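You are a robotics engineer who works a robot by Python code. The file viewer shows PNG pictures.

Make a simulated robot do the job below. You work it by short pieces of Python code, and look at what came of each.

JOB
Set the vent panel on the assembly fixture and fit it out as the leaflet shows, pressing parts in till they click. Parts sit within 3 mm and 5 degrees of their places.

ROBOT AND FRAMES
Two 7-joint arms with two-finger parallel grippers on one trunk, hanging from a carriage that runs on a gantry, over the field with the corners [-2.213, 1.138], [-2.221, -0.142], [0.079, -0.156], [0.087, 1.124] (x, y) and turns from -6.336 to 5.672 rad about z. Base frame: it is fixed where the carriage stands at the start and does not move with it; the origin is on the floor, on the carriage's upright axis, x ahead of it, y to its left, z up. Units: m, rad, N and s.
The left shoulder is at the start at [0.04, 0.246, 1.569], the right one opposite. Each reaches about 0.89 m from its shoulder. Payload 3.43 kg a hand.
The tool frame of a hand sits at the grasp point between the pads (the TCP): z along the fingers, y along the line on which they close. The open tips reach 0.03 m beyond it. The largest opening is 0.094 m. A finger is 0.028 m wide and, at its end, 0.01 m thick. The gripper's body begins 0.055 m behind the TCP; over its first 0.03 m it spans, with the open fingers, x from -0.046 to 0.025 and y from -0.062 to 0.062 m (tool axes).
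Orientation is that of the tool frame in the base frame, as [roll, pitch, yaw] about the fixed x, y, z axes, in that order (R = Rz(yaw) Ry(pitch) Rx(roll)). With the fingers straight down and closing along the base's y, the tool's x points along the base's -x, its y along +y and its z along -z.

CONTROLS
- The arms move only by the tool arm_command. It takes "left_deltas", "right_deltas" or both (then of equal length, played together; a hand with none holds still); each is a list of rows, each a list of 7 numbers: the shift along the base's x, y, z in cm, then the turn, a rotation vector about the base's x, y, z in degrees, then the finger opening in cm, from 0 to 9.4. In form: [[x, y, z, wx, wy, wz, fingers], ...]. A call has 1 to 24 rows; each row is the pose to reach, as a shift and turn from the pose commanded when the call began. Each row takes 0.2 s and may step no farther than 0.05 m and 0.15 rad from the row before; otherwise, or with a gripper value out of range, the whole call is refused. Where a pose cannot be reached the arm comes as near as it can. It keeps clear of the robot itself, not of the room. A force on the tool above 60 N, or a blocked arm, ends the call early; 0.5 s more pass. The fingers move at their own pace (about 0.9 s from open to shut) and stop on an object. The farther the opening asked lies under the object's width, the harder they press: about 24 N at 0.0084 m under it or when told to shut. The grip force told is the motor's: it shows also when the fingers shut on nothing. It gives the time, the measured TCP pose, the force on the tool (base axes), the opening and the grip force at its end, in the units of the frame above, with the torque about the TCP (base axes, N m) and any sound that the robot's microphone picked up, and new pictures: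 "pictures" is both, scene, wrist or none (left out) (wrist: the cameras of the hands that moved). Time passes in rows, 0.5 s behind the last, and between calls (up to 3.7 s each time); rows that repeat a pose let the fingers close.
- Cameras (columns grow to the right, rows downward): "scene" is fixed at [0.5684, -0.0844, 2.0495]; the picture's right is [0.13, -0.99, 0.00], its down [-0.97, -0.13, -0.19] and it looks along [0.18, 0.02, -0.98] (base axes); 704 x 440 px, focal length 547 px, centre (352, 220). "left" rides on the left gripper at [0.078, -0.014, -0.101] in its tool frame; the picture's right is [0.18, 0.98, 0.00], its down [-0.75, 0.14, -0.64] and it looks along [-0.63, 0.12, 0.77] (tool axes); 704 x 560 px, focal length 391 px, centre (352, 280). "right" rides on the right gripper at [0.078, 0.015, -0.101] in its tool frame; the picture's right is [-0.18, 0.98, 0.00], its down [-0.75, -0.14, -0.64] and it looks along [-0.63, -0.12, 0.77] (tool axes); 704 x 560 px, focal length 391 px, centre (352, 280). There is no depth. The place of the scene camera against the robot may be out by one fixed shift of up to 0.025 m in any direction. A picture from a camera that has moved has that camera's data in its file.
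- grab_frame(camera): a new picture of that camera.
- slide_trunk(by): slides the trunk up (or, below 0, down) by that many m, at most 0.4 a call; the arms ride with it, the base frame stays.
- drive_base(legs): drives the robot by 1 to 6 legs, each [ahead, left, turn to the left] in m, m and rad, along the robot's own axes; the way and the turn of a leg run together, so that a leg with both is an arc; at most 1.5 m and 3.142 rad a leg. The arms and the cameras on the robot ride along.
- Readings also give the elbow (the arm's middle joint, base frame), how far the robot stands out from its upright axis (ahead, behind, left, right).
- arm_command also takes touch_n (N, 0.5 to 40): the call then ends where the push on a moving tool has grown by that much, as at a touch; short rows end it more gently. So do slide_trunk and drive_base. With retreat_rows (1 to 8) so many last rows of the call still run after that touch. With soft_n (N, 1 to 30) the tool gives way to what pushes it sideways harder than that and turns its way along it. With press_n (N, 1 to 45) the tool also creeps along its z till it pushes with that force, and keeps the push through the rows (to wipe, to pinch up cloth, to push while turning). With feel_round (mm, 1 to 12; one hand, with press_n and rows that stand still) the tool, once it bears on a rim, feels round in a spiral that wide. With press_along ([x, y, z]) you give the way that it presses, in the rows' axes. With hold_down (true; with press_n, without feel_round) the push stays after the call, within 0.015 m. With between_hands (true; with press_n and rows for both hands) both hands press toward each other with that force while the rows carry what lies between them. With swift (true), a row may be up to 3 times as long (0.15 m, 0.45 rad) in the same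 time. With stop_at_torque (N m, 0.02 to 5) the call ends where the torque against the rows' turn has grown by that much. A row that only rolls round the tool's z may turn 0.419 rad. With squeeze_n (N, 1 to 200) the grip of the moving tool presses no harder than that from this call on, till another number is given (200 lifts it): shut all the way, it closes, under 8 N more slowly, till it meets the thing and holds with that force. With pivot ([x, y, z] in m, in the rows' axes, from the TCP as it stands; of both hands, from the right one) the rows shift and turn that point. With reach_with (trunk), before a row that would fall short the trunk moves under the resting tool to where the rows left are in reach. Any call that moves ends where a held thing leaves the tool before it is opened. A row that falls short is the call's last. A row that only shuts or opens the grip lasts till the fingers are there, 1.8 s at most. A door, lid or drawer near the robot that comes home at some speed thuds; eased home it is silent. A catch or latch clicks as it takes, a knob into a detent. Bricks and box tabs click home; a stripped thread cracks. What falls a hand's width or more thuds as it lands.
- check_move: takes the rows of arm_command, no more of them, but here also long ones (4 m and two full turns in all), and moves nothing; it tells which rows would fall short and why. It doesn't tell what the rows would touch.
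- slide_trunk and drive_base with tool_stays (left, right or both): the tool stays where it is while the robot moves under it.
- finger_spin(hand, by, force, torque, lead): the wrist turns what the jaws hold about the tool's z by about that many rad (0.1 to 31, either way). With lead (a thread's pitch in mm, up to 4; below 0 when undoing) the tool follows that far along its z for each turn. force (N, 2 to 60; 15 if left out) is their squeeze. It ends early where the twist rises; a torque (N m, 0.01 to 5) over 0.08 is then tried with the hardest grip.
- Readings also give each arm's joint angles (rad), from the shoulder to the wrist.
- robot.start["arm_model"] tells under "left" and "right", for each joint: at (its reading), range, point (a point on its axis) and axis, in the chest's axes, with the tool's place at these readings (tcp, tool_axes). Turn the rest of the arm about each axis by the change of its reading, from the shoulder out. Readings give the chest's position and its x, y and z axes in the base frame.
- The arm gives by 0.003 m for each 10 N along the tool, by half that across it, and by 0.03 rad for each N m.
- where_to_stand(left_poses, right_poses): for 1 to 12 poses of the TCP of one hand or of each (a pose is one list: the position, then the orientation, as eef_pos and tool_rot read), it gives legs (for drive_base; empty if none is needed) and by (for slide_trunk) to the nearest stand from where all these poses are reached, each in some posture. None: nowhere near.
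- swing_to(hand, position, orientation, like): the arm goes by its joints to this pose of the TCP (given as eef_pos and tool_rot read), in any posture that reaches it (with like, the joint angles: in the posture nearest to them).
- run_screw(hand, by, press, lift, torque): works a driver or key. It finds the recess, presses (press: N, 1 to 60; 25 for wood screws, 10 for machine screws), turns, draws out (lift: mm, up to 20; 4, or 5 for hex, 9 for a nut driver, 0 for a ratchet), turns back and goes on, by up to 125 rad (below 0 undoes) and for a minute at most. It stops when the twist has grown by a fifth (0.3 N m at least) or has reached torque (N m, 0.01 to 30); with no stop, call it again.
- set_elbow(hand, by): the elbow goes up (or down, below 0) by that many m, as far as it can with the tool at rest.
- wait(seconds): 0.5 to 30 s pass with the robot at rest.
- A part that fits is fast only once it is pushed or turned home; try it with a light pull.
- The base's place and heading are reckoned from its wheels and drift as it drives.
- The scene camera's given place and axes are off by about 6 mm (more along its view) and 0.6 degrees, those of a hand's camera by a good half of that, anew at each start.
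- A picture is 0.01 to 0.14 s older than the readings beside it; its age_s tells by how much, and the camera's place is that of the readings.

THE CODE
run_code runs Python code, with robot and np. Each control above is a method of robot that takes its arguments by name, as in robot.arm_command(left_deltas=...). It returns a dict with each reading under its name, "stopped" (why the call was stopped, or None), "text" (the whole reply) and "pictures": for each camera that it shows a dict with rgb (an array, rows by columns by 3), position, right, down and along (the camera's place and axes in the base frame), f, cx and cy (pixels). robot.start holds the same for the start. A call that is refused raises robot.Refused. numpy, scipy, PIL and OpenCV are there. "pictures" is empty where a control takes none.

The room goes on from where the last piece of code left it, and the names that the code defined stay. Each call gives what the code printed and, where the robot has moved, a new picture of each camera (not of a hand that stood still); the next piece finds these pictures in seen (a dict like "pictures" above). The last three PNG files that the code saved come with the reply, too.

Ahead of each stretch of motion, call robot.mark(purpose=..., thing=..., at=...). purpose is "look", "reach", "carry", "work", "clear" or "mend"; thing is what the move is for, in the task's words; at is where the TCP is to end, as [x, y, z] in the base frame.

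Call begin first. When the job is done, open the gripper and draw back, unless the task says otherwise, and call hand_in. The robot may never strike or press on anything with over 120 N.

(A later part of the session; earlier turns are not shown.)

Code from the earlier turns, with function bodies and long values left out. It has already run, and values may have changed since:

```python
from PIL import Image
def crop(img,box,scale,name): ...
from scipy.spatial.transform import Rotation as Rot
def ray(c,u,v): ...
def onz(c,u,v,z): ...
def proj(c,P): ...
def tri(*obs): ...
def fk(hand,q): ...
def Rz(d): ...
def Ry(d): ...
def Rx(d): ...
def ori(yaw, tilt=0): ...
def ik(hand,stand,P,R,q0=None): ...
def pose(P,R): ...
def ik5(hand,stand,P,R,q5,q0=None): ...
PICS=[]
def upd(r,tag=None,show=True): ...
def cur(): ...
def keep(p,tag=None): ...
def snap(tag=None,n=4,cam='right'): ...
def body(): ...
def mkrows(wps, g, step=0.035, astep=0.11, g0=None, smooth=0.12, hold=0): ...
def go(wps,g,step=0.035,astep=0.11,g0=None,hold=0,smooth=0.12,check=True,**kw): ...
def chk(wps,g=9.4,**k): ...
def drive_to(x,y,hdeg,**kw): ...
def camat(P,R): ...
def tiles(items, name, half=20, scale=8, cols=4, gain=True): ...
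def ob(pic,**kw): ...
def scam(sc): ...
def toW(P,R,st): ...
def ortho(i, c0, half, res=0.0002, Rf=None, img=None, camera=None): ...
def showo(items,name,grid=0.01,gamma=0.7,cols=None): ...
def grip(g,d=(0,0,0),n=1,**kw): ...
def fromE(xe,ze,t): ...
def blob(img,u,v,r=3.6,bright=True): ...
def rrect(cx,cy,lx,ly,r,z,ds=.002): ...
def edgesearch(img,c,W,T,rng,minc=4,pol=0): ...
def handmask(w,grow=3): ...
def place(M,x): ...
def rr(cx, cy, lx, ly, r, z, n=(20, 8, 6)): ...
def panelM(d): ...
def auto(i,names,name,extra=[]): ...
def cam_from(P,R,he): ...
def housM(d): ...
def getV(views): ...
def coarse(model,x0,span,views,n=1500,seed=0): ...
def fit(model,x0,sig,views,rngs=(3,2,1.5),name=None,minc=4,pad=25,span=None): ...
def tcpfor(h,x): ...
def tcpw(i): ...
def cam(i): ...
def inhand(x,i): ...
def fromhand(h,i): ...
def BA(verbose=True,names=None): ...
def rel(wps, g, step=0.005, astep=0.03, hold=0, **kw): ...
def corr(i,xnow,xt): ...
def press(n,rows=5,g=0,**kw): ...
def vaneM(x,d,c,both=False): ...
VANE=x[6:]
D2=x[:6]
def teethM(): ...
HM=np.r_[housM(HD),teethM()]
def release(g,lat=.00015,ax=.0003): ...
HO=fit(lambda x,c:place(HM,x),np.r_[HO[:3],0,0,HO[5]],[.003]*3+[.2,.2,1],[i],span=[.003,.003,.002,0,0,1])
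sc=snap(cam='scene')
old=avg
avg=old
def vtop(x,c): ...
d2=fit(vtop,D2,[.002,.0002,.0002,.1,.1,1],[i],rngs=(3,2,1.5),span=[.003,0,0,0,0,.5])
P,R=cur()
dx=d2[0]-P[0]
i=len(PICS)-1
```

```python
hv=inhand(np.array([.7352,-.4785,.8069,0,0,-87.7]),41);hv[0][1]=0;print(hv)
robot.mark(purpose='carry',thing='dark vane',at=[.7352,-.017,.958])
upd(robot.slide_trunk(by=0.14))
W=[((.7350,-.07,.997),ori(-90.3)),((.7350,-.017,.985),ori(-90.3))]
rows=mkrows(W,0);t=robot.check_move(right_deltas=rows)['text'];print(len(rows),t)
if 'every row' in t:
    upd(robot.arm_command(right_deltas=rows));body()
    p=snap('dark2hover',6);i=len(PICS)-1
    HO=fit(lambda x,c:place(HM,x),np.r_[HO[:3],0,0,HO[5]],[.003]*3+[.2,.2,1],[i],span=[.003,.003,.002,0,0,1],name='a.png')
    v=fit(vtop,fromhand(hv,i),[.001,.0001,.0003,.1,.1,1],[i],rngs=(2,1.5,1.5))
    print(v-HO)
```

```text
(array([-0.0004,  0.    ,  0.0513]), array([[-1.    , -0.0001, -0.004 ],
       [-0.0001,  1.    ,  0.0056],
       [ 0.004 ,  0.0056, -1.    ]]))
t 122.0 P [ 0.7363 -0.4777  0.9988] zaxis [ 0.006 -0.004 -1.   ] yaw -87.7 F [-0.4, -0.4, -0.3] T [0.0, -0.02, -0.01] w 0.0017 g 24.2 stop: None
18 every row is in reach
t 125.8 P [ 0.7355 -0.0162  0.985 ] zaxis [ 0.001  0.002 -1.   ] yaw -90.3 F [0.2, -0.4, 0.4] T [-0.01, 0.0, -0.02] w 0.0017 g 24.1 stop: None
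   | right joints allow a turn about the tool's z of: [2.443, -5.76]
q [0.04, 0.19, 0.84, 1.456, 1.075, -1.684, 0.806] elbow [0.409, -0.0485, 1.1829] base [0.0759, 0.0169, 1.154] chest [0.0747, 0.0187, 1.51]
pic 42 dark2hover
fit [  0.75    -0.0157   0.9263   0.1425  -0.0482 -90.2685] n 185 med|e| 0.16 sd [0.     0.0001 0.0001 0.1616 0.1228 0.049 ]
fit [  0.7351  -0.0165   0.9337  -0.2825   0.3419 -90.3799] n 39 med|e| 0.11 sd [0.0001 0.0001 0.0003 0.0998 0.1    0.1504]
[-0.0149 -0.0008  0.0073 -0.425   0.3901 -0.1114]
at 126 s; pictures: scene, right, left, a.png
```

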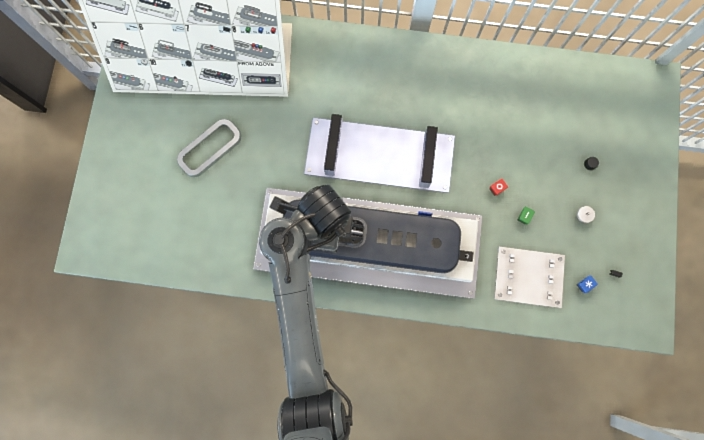

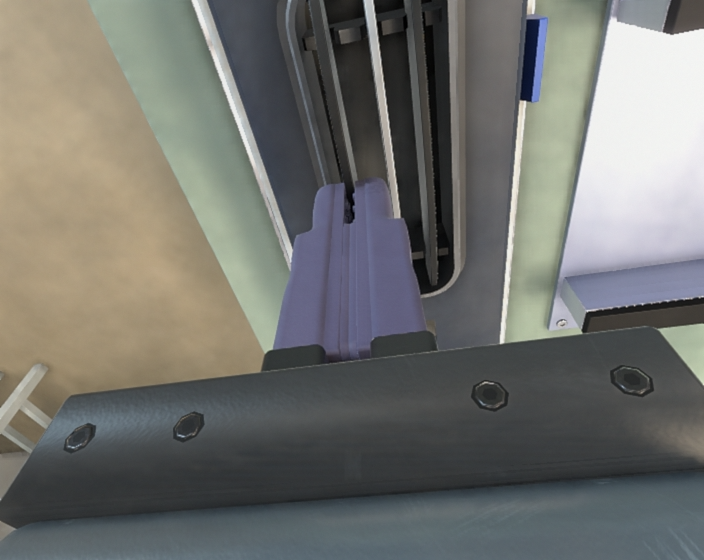

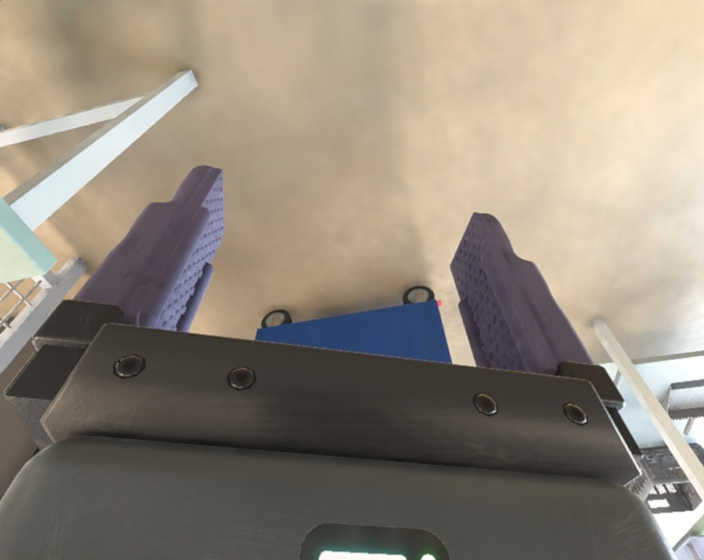

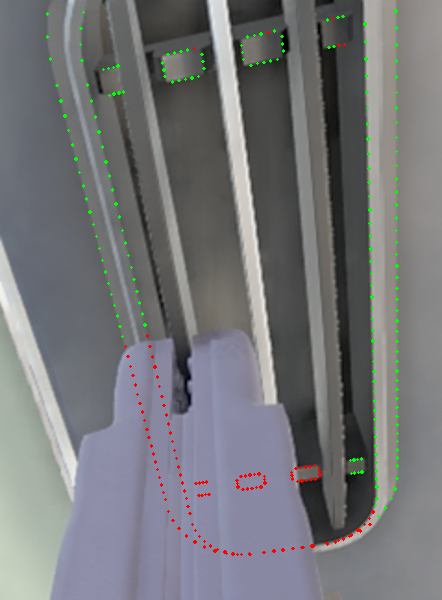

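```python
rel([([-.0004,.0004,-.006],[0,0,0]),([-.0007,.0004,-.0295],[0,0,0])],0,step=.004,touch_n=8)
p=snap('dark2in',4);i=len(PICS)-1
HO=fit(lambda x,c:place(HM,x),np.r_[HO[:3],0,0,HO[5]],[.003]*3+[.2,.2,1],[i],span=[.003,.003,.002,0,0,1])
print('vane-housing',fromhand(hv,i)-HO)
showo([(i,HO[:3]-[0,0,.001],(.036,.08),.00012,Rz(HO[5]+90))],'a.png',cols=1,gamma=.55)
```

```text
t 127.8 P [ 0.7345 -0.0171  0.972 ] zaxis [-0.002 -0.002 -1.   ] yaw -90.3 F [0.1, 0.5, 0.2] T [-0.03, 0.03, -0.02] w 0.0017 g 24.1 stop: stopped in row 7 (right hand): the force on the tool changed by as much as was asked; the commanded pose now lies on the row's line, as far along as the tool got
   | right joints allow a turn about the tool's z of: [2.618, -5.76]
   | stopped in row 7 (right hand): the force on the tool changed by as much as was asked; the commanded pose now lies on the row's line, as far along as the tool got
pic 43 dark2in
fit [  0.7493  -0.0172   0.9263   0.1397  -0.0357 -90.0541] n 184 med|e| 0.21 sd [0.     0.0001 0.0001 0.1585 0.1141 0.0464]
vane-housing [-0.0148 -0.0004 -0.0056 -0.5514  0.1502 -0.2258]
at 128 s; pictures: scene, right, a.png
```

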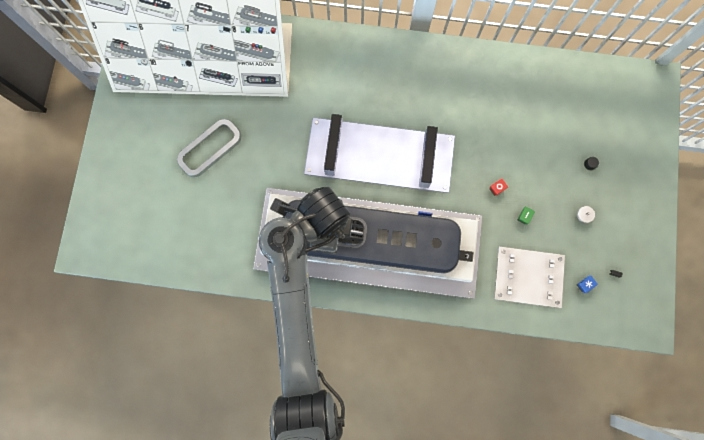

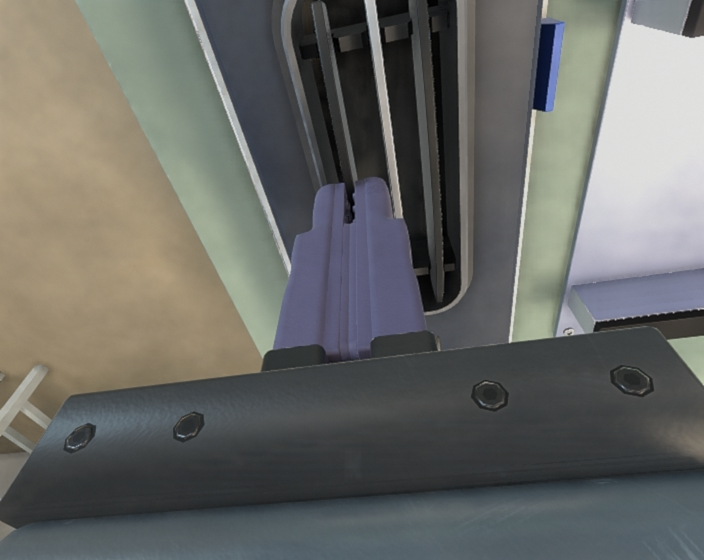

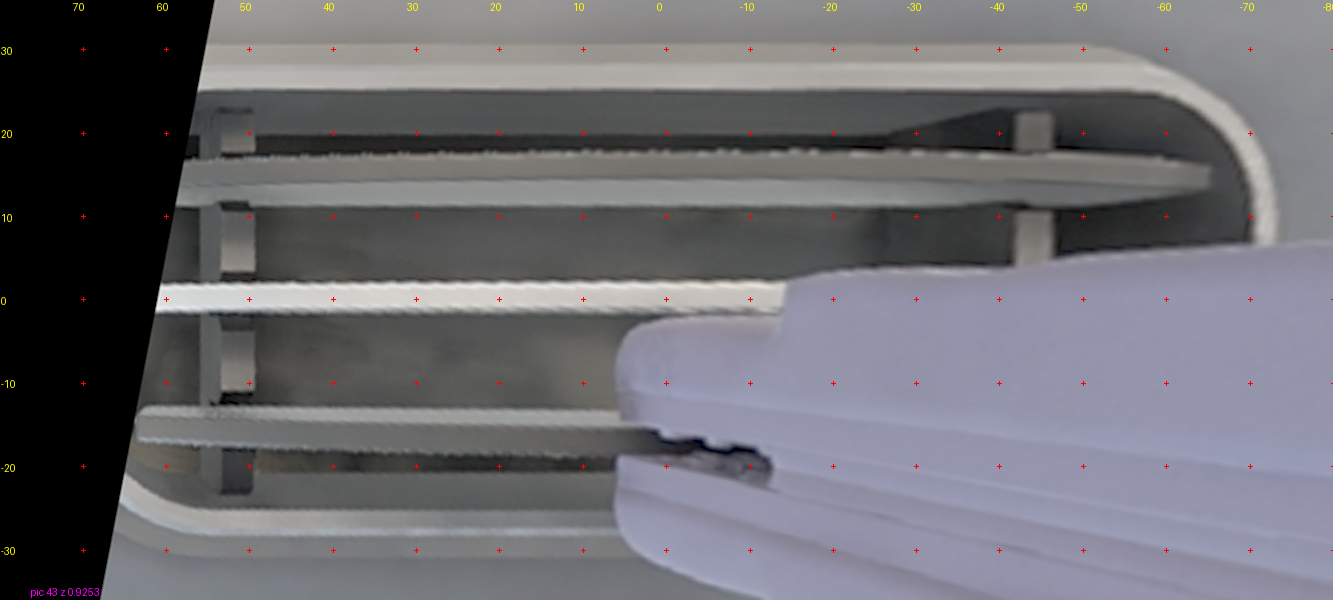

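```python
robot.mark(purpose='mend',thing='dark vane',at=[.7345,-.0155,.958])
Z=[0,0,0]
rel([([0,.003,.0005],Z),([0,.003,-.006],Z),([0,.0018,-.012],Z),([0,.0018,-.0155],Z)],0,step=.002,touch_n=10)
p=snap('dark2in',4);i=len(PICS)-1
HO=fit(lambda x,c:place(HM,x),np.r_[HO[:3],0,0,HO[5]],[.003]*3+[.2,.2,1],[i],span=[.003,.003,.002,0,0,1])
print('vane-housing',fromhand(hv,i)-HO)
showo([(i,HO[:3]-[0,0,.001],(.036,.08),.00012,Rz(HO[5]+90))],'a.png',cols=1,gamma=.55)
```

```text
t 130.2 P [ 0.7343 -0.0133  0.9663] zaxis [-0.003 -0.01  -1.   ] yaw -90.6 F [0.3, -0.2, 0.7] T [0.02, -0.03, -0.01] w 0.0019 g 24.3 stop: stopped in row 10 (right hand): the force on the tool changed by as much as was asked; the commanded pose now lies on the row's line, as far along as the tool got
   | right joints allow a turn about the tool's z of: [2.618, -5.934]
   | stopped in row 10 (right hand): the force on the tool changed by as much as was asked; the commanded pose now lies on the row's line, as far along as the tool got
pic 44 dark2in
fit [  0.7494  -0.0163   0.9261   0.1783  -0.0824 -90.0576] n 173 med|e| 0.19 sd [0.     0.0001 0.0001 0.1563 0.1206 0.049 ]
vane-housing [-0.0152  0.0021 -0.0111 -0.6472 -0.2614 -0.509 ]
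at 130 s; pictures: scene, right, a.png
```

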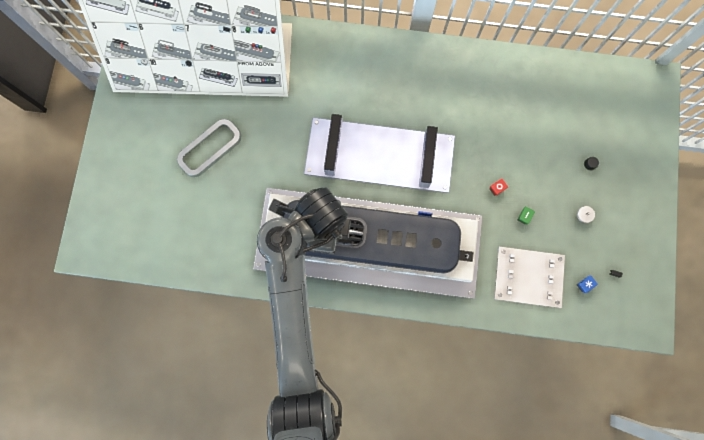

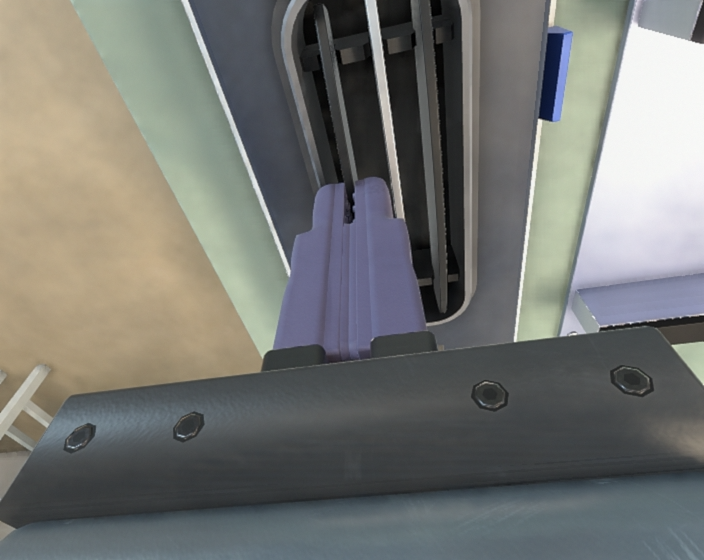

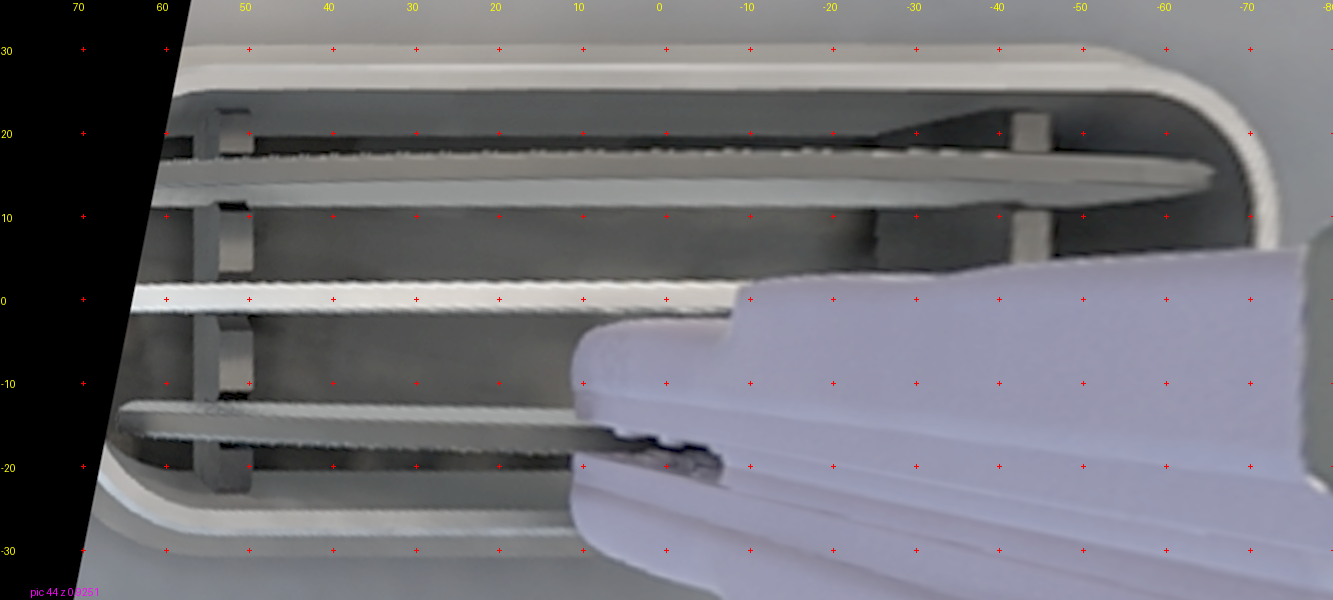

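```python
sc=snap(cam='scene',n=10);old=avg;avg=sc['rgb']
showo([('S',(.75,-.05,.9263),(.04,.05),.0001)],'b.png',gamma=.6);avg=old
im=np.concatenate([PICS[k]['rgb'][0:200,285:385] for k in(42,43,44)],1)
Image.fromarray(((im/255)**.5*255).astype(np.uint8)).resize((1500,1000),Image.BICUBIC).save('a.png')
```

```text
at 130 s; pictures: b.png, a.png
```

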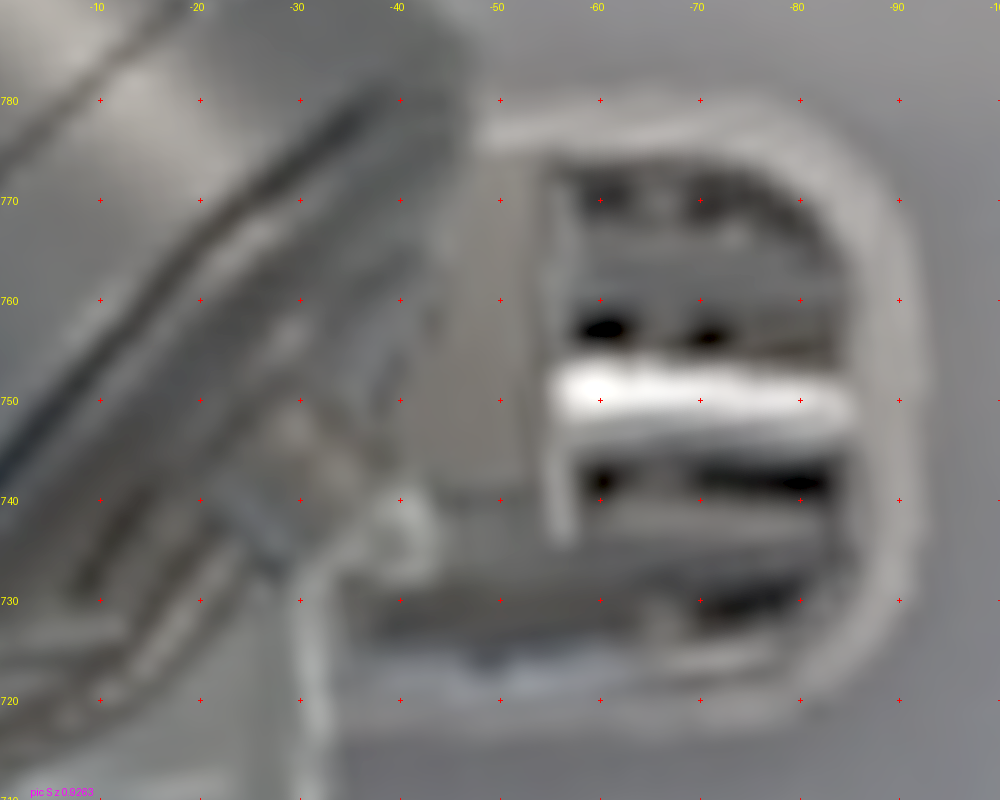

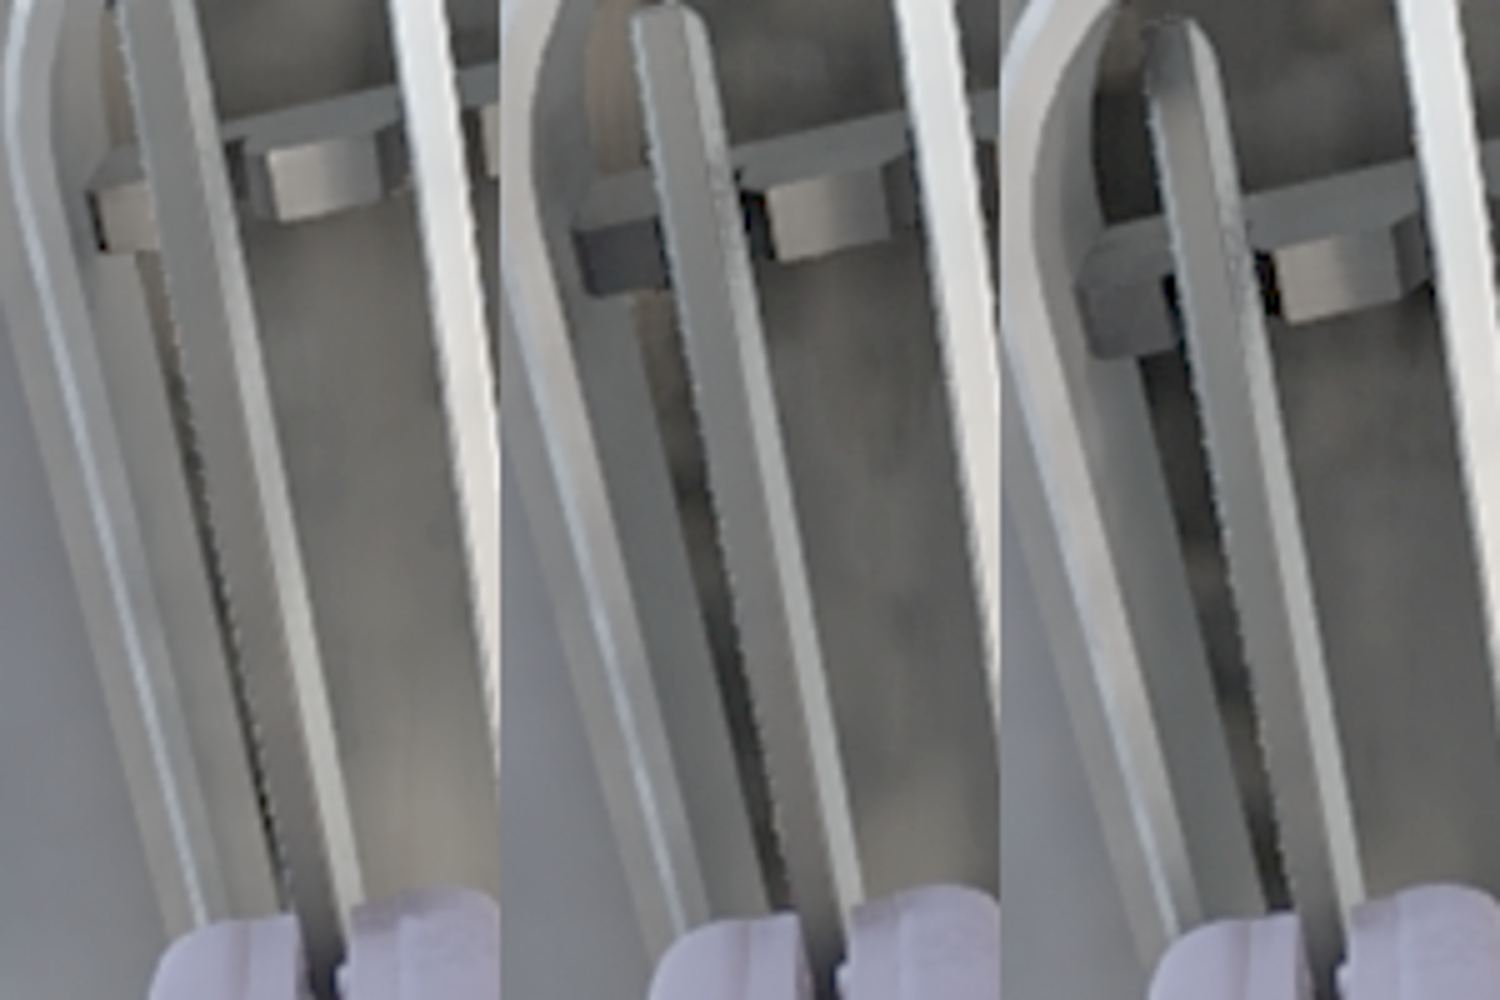

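```python
def vpiv(i):
    base=fromhand(hv,i)
    def m(x,c,ret=False):
        y=base.copy();Ro=Rot.from_euler('xyz',y[3:6],degrees=True).as_matrix();G=y[:3]+Ro@[0,x[2],.0245+x[4]]
        y[4]+=x[1];y[5]+=x[3];Ro=Rot.from_euler('xyz',y[3:6],degrees=True).as_matrix();y[:3]=G+Ro@[x[0],0,-.0245]
        return y if ret else vaneM(y,VANE,c,True)
    return m
def vreport(i,p0):
    m=vpiv(i);x=fit(m,[.0012,p0,0,0,0],[.002,4,.0004,.15,.0003],[i],rngs=(2,1.5,1.5),minc=3)
    ho=fit(lambda x,c:place(HM,x),np.r_[HO[:3],0,0,HO[5]],[.003]*3+[.2,.2,1],[i],span=[.003,.003,.002,0,0,1])
    y=m(x,None,True);L=VANE[0]/2
    C=place(np.array([[-L,0,0,0,0,0],[-L,0,VANE[2],0,0,0],[L,0,0,0,0,0],[L,0,VANE[2],0,0,0]]),y)[:,:3]-ho[:3]
    print('corners near bot/top, far bot/top (mm)\n',(C@Rz(ho[5]+90)*1000).round(1))
vreport(43,-4.8);vreport(44,-9)
rel([([0,.0025,.0003],[0,0,.4])],0,step=.002,touch_n=10)
p=snap('dark2in',4);vreport(len(PICS)-1,-9)
```

```text
fit [ 0.0008 -7.5949 -0.0005  0.0956  0.    ] n 51 med|e| 0.11 sd [0.0003 0.9489 0.0001 0.1043 0.0003]
fit [  0.7493  -0.0172   0.9263   0.1398  -0.0355 -90.0539] n 184 med|e| 0.21 sd [0.     0.0001 0.0001 0.1585 0.1141 0.0464]
corners near bot/top, far bot/top (mm)
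 [[-15.2  61.5 -13.9]
 [-15.   63.8   3.7]
 [-15.5 -70.4   3.4]
 [-15.3 -68.1  21. ]]
fit [ 0.0013 -9.2048 -0.0005  0.0252  0.    ] n 56 med|e| 0.16 sd [0.0003 0.9858 0.0001 0.101  0.0003]
fit [  0.7494  -0.0163   0.9261   0.1784  -0.0823 -90.0576] n 173 med|e| 0.19 sd [0.     0.0001 0.0001 0.1563 0.1206 0.049 ]
corners near bot/top, far bot/top (mm)
 [[-15.2  62.5 -21.6]
 [-15.   65.5  -4.1]
 [-16.3 -68.6   0.5]
 [-16.1 -65.7  18. ]]
t 131.2 P [ 0.7356 -0.0116  0.9653] zaxis [-0.007 -0.001 -1.   ] yaw -90.1 F [0.1, -1.6, -0.2] T [-0.01, -0.02, 0.01] w 0.0019 g 24.5 stop: None
   | right joints allow a turn about the tool's z of: [2.618, -5.934]
pic 45 dark2in
fit [ 0.0013 -9.0944 -0.0005  0.0244  0.    ] n 53 med|e| 0.15 sd [0.0003 1.0772 0.0001 0.106  0.0003]
fit [  0.7501  -0.0162   0.9254   0.1012  -0.0601 -90.0955] n 169 med|e| 0.19 sd [0.     0.0001 0.0002 0.1568 0.1515 0.0537]
corners near bot/top, far bot/top (mm)
 [[-15.3  64.7 -21.2]
 [-15.1  67.4  -3.6]
 [-15.3 -66.7  -0.5]
 [-15.  -64.   17. ]]
at 131 s; pictures: scene
```

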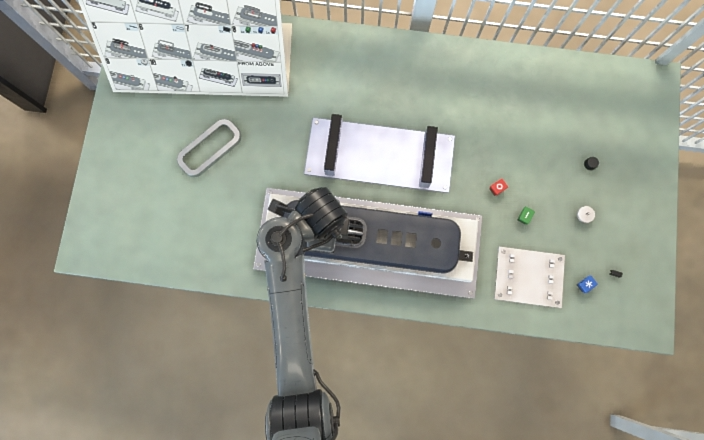

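```python
rel([([0,-.0003,-.0015],Z),([0,-.0028,-.0075],Z),([0,-.0028,-.0095],Z)],0,step=.0012,touch_n=12)
p=snap('dark2in',4);i=len(PICS)-1;vreport(i,-1)
HO=fit(lambda x,c:place(HM,x),np.r_[HO[:3],0,0,HO[5]],[.003]*3+[.2,.2,1],[i],span=[.003,.003,.002,0,0,1])
print('vane-housing',fromhand(hv,i)-HO)
showo([(i,HO[:3]-[0,0,.001],(.036,.08),.00012,Rz(HO[5]+90))],'a.png',cols=1,gamma=.55)
```

```text
t 133.5 P [ 0.7355 -0.0123  0.9653] zaxis [-0.004  0.005 -1.   ] yaw -89.8 F [1.0, 0.6, 0.6] T [-0.03, -0.06, 0.03] w 0.0019 g 23.9 stop: stopped in row 9 (right hand): the force on the tool changed by as much as was asked; the commanded pose now lies on the row's line, as far along as the tool got
   | right joints allow a turn about the tool's z of: [2.618, -5.934]
   | stopped in row 9 (right hand): the force on the tool changed by as much as was asked; the commanded pose now lies on the row's line, as far along as the tool got
pic 46 dark2in
fit [ 0.0011 -8.1829 -0.0005  0.0312  0.    ] n 51 med|e| 0.11 sd [0.0003 1.4666 0.0001 0.1185 0.0003]
fit [  0.7496  -0.0167   0.9262   0.2492  -0.0974 -90.1827] n 170 med|e| 0.24 sd [0.     0.0001 0.0002 0.1574 0.1644 0.0571]
corners near bot/top, far bot/top (mm)
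 [[-15.3  65.6 -20.7]
 [-15.1  68.   -3.1]
 [-14.2 -66.2  -2.9]
 [-14.1 -63.8  14.7]]
fit [  0.7496  -0.0167   0.9262   0.2492  -0.0974 -90.1827] n 170 med|e| 0.24 sd [0.     0.0001 0.0002 0.1574 0.1644 0.0571]
vane-housing [-0.0143  0.0043 -0.0122 -0.7755  0.613   0.418 ]
at 134 s; pictures: scene, a.png
```

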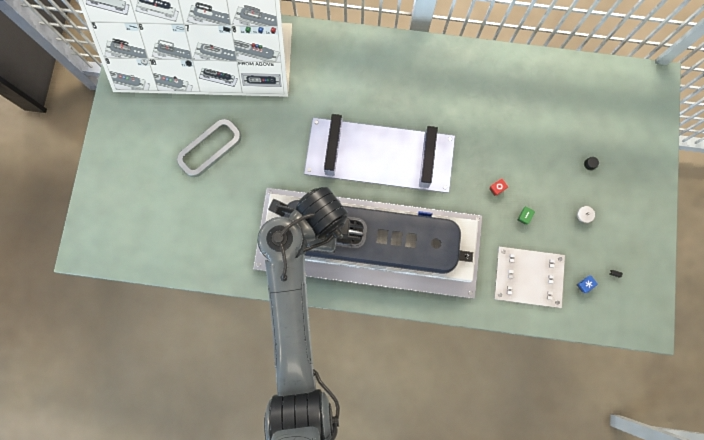

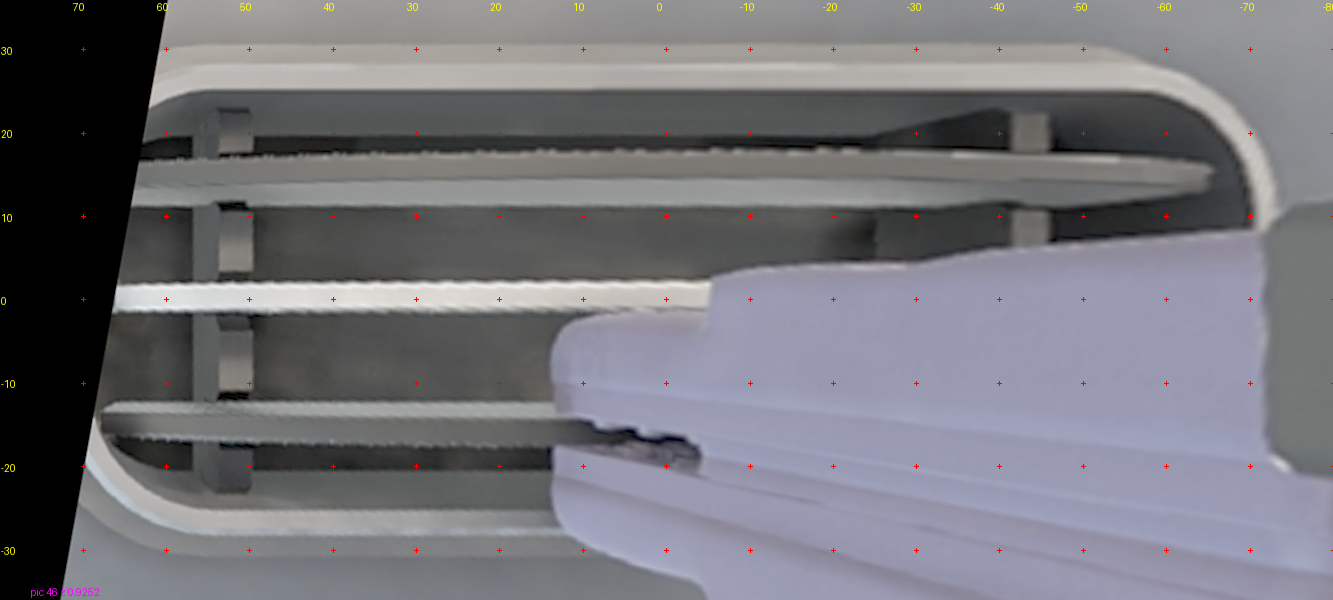

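```python
rv=[0,0,-.3]
rel([([-.0003,-.0012,-.0015],rv),([-.0007,-.0035,-.0068],rv),([-.0007,-.0035,-.0085],rv)],0,step=.0012,touch_n=10,squeeze_n=6)
p=snap('dark2in',4);i=len(PICS)-1;vreport(i,-1)
HO=fit(lambda x,c:place(HM,x),np.r_[HO[:3],0,0,HO[5]],[.003]*3+[.2,.2,1],[i],span=[.003,.003,.002,0,0,1])
print('vane-housing',fromhand(hv,i)-HO)
showo([(i,HO[:3]-[0,0,.001],(.036,.08),.00012,Rz(HO[5]+90))],'a.png',cols=1,gamma=.55)
```

```text
t 135.5 P [ 0.7356 -0.0128  0.9652] zaxis [-0.005  0.003 -1.   ] yaw -89.9 F [0.4, 1.9, 0.5] T [0.01, -0.03, 0.01] w 0.0027 g 7.6 stop: stopped in row 7 (right hand): the force on the tool changed by as much as was asked; the commanded pose now lies on the row's line, as far along as the tool got
   | right joints allow a turn about the tool's z of: [2.618, -5.934]
   | stopped in row 7 (right hand): the force on the tool changed by as much as was asked; the commanded pose now lies on the row's line, as far along as the tool got
pic 47 dark2in
fit [ 0.0013 -4.8262 -0.0004 -0.0232  0.    ] n 44 med|e| 0.17 sd [0.0019 1.8525 0.0001 0.1323 0.0003]
fit [  0.7494  -0.0172   0.9261   0.1417  -0.1021 -90.211 ] n 169 med|e| 0.20 sd [0.     0.0001 0.0002 0.1564 0.1605 0.0568]
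corners near bot/top, far bot/top (mm)
 [[-14.8  67.1 -17.1]
 [-14.6  68.5   0.6]
 [-14.2 -65.5  -6.9]
 [-14.  -64.1  10.8]]
fit [  0.7494  -0.0172   0.9261   0.1417  -0.1021 -90.211 ] n 169 med|e| 0.20 sd [0.     0.0001 0.0002 0.1564 0.1605 0.0568]
vane-housing [-0.0141  0.0042 -0.0122 -0.7253  0.5032  0.2742]
at 135 s; pictures: scene, a.png
```

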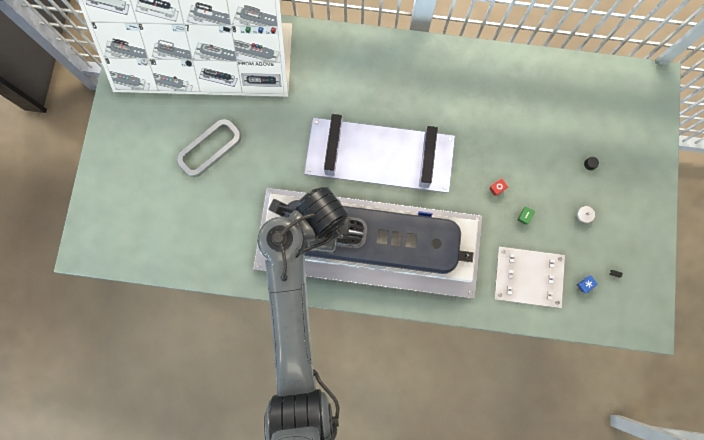

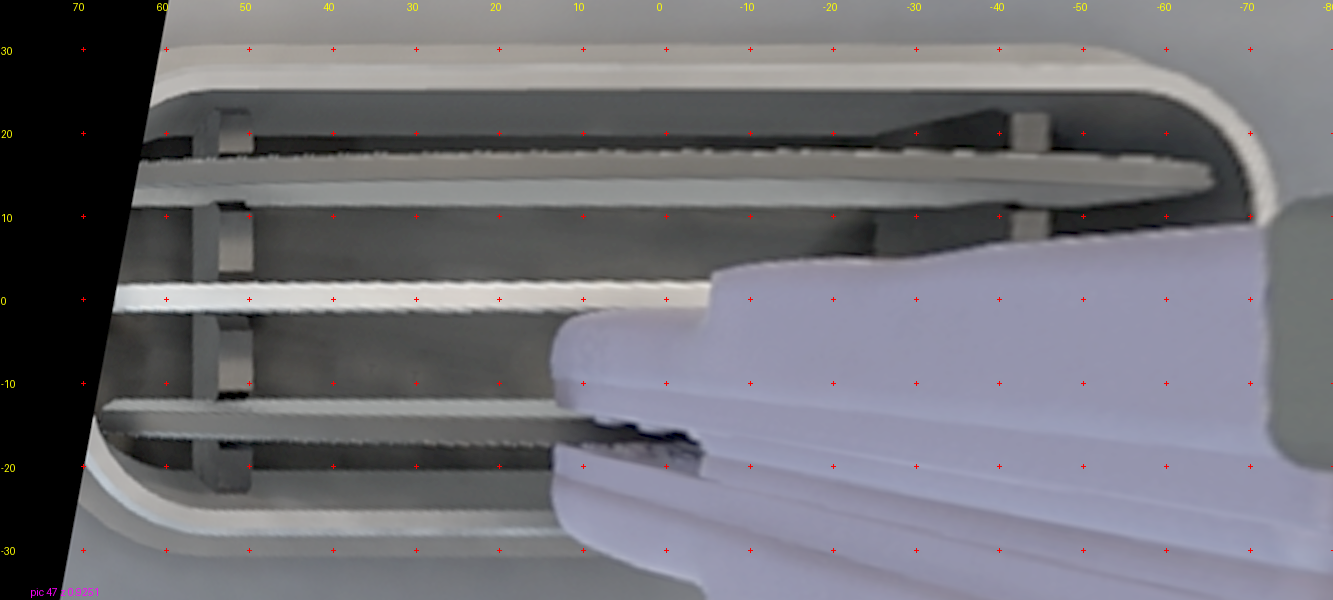

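```python
rv=[0,0,-.3]
rel([([-.0005,0,.0008],rv),([-.0019,-.0003,.0008],rv),([-.0019,-.001,-.002],rv),([-.0019,-.003,-.0068],rv),([-.0019,-.003,-.0085],rv)],0,step=.0014,touch_n=8)
p=snap('dark2in',4);i=len(PICS)-1;vreport(i,-1)
HO=fit(lambda x,c:place(HM,x),np.r_[HO[:3],0,0,HO[5]],[.003]*3+[.2,.2,1],[i],span=[.003,.003,.002,0,0,1])
print('vane-housing',fromhand(hv,i)-HO)
showo([(i,HO[:3]-[0,0,.001],(.036,.08),.00012,Rz(HO[5]+90))],'a.png',cols=1,gamma=.55)
```

```text
t 137.4 P [ 0.7343 -0.0124  0.9655] zaxis [-0.003  0.006 -1.   ] yaw -90.3 F [1.7, 2.9, 2.4] T [0.07, -0.05, 0.03] w 0.0027 g 7.4 stop: stopped in row 7 (right hand): the force on the tool changed by as much as was asked; the commanded pose now lies on the row's line, as far along as the tool got
   | right joints allow a turn about the tool's z of: [2.618, -5.934]
   | stopped in row 7 (right hand): the force on the tool changed by as much as was asked; the commanded pose now lies on the row's line, as far along as the tool got
pic 48 dark2in
fit [-0.     -1.8881 -0.0001 -0.0865  0.0001] n 47 med|e| 0.51 sd [0.002  1.9964 0.0001 0.1344 0.0003]
fit [  0.7493  -0.0166   0.9261   0.0965  -0.0287 -90.2554] n 169 med|e| 0.19 sd [0.     0.0001 0.0002 0.1562 0.163  0.0562]
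corners near bot/top, far bot/top (mm)
 [[-15.   69.8 -13.4]
 [-14.9  70.2   4.3]
 [-15.4 -63.2 -10.4]
 [-15.3 -62.8   7.4]]
fit [  0.7493  -0.0166   0.9261   0.0965  -0.0287 -90.2554] n 169 med|e| 0.19 sd [0.     0.0001 0.0002 0.1562 0.163  0.0562]
vane-housing [-0.0151  0.0041 -0.012  -0.5655  0.6016 -0.0821]
at 137 s; pictures: scene, a.png
```

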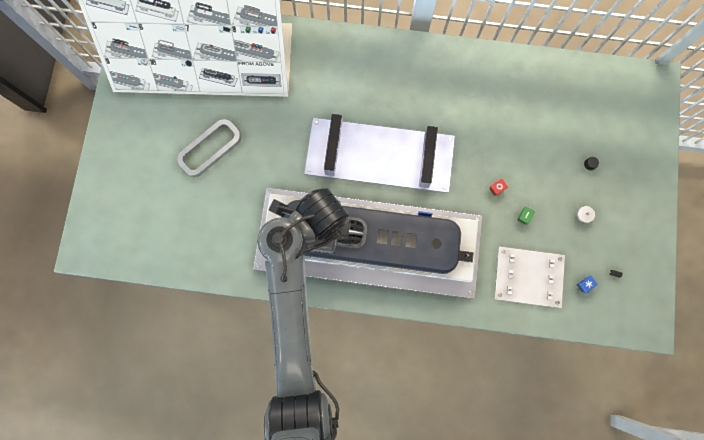

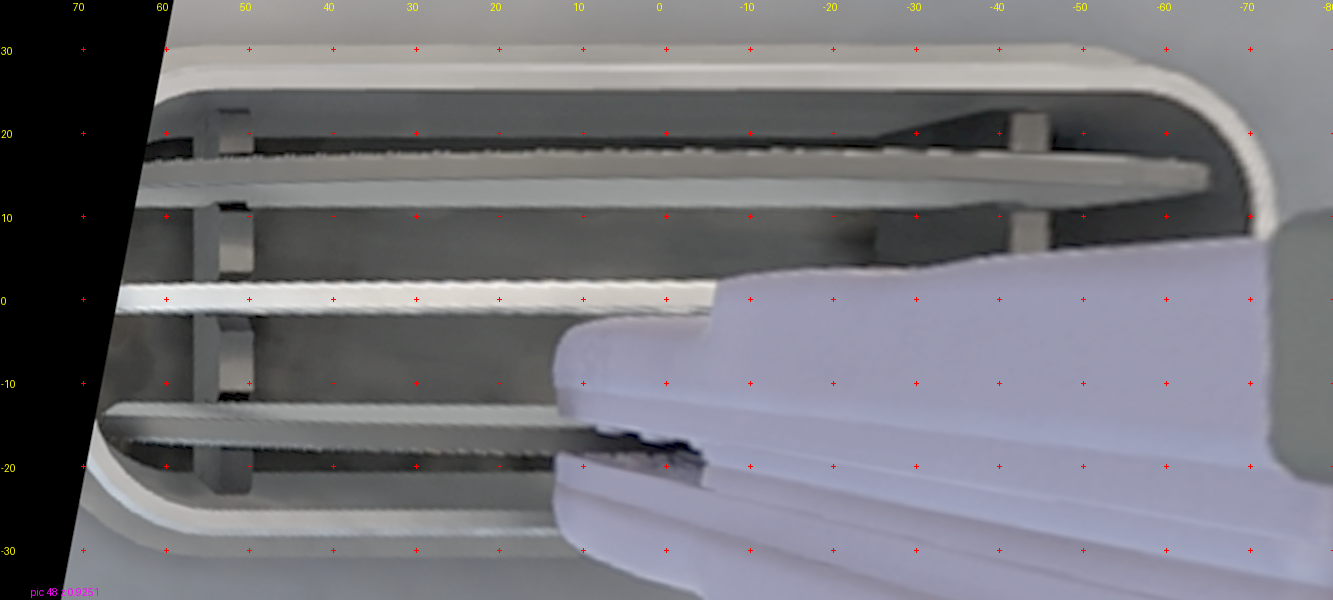

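```python
upd(robot.arm_command(right_deltas=[[.02,.04,.13,0,0,0,0],[.02,.04,.13,0,0,0,.6]],squeeze_n=200))
p=snap('dark2rel',4);i=len(PICS)-1
HO=fit(lambda x,c:place(HM,x),np.r_[HO[:3],0,0,HO[5]],[.003]*3+[.2,.2,1],[i],span=[.003,.003,.002,0,0,1])
showo([(i,HO[:3]-[0,0,.001],(.036,.08),.00012,Rz(HO[5]+90))],'a.png',cols=1,gamma=.55)
sc=snap(cam='scene',n=10);old=avg;avg=sc['rgb']
showo([('S',(.75,-.06,.9263),(.035,.04),.00012)],'b.png',gamma=.6);avg=old
```

```text
t 138.3 P [ 0.7335 -0.0129  0.9676] zaxis [-0.007 -0.001 -1.   ] yaw -90.7 F [0.4, 0.0, -0.3] T [0.0, 0.02, 0.01] w 0.005 g 0.0 stop: None
   | right joints allow a turn about the tool's z of: [2.618, -5.934]
pic 49 dark2rel
fit [  0.7494  -0.0171   0.9272   0.1404  -0.1126 -90.2011] n 170 med|e| 0.20 sd [0.     0.0001 0.0002 0.1567 0.1616 0.0571]
at 138 s; pictures: scene, a.png, b.png
```

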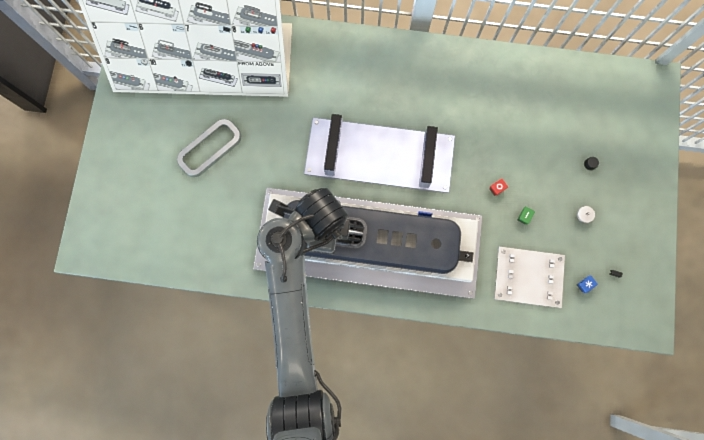

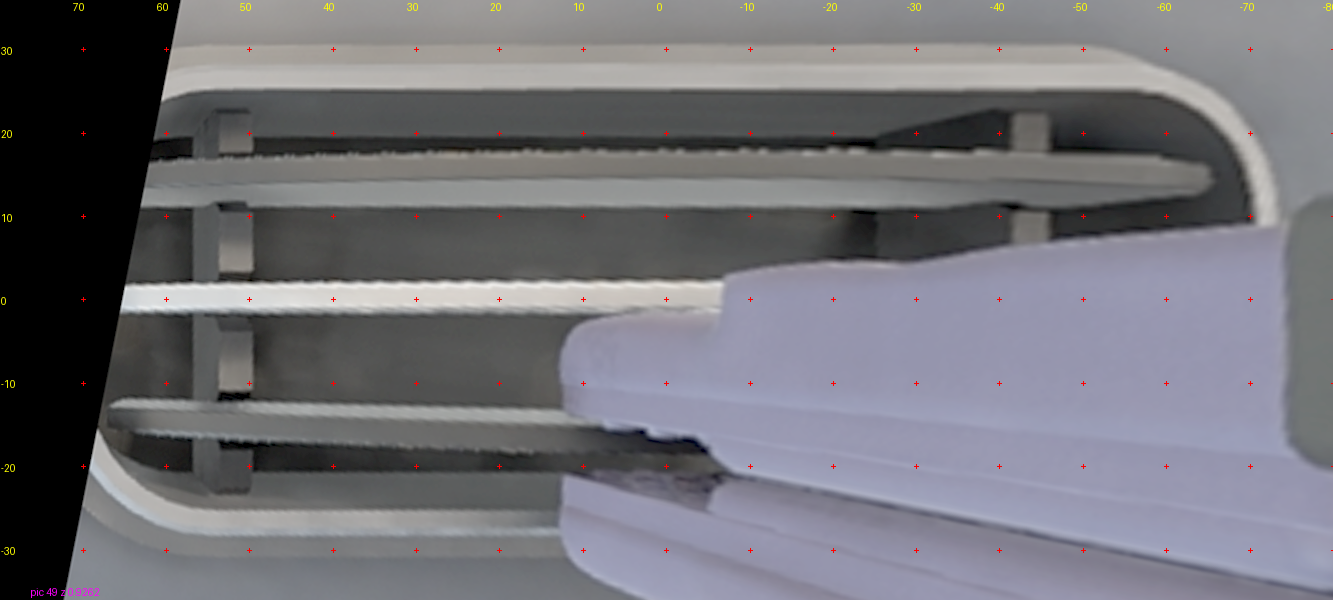

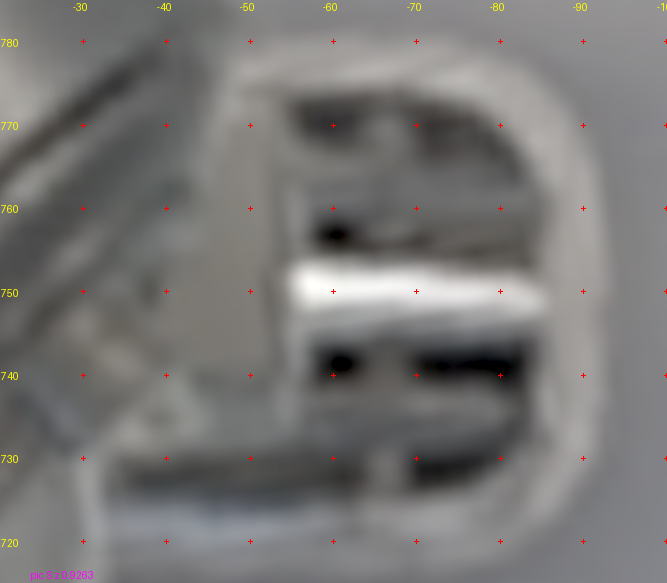

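```python
upd(robot.arm_command(right_deltas=[[0,-.1,.5,0,0,0,.6],[0,-.3,1.0,0,0,0,3.6],[0,-.3,1.0,0,0,0,3.6]]))
p=snap('dark2look',8);i=len(PICS)-1
HO=fit(lambda x,c:place(HM,x),np.r_[HO[:3],0,0,HO[5]],[.003]*3+[.2,.2,1],[i],span=[.003,.003,.002,0,0,1])
showo([(i,HO[:3]-[0,0,.0],(.036,.09),.00012,Rz(HO[5]+90))],'a.png',cols=1,gamma=.55)
crop(((p['rgb']/255)**.5*255).astype(np.uint8),(320,220,480,345),9,'b.png')
```

```text
t 139.5 P [ 0.7352 -0.0163  0.9762] zaxis [-0.007 -0.001 -1.   ] yaw -90.7 F [0.1, 0.0, 0.4] T [-0.01, 0.01, -0.01] w 0.0361 g 0.1 stop: None
   | right joints allow a turn about the tool's z of: [2.443, -5.76]
pic 50 dark2look
fit [  0.7498  -0.0179   0.926    0.0676  -0.0817 -90.2496] n 211 med|e| 0.19 sd [0.     0.0001 0.0001 0.1594 0.0983 0.0428]
at 140 s; pictures: scene, right, a.png, b.png
```

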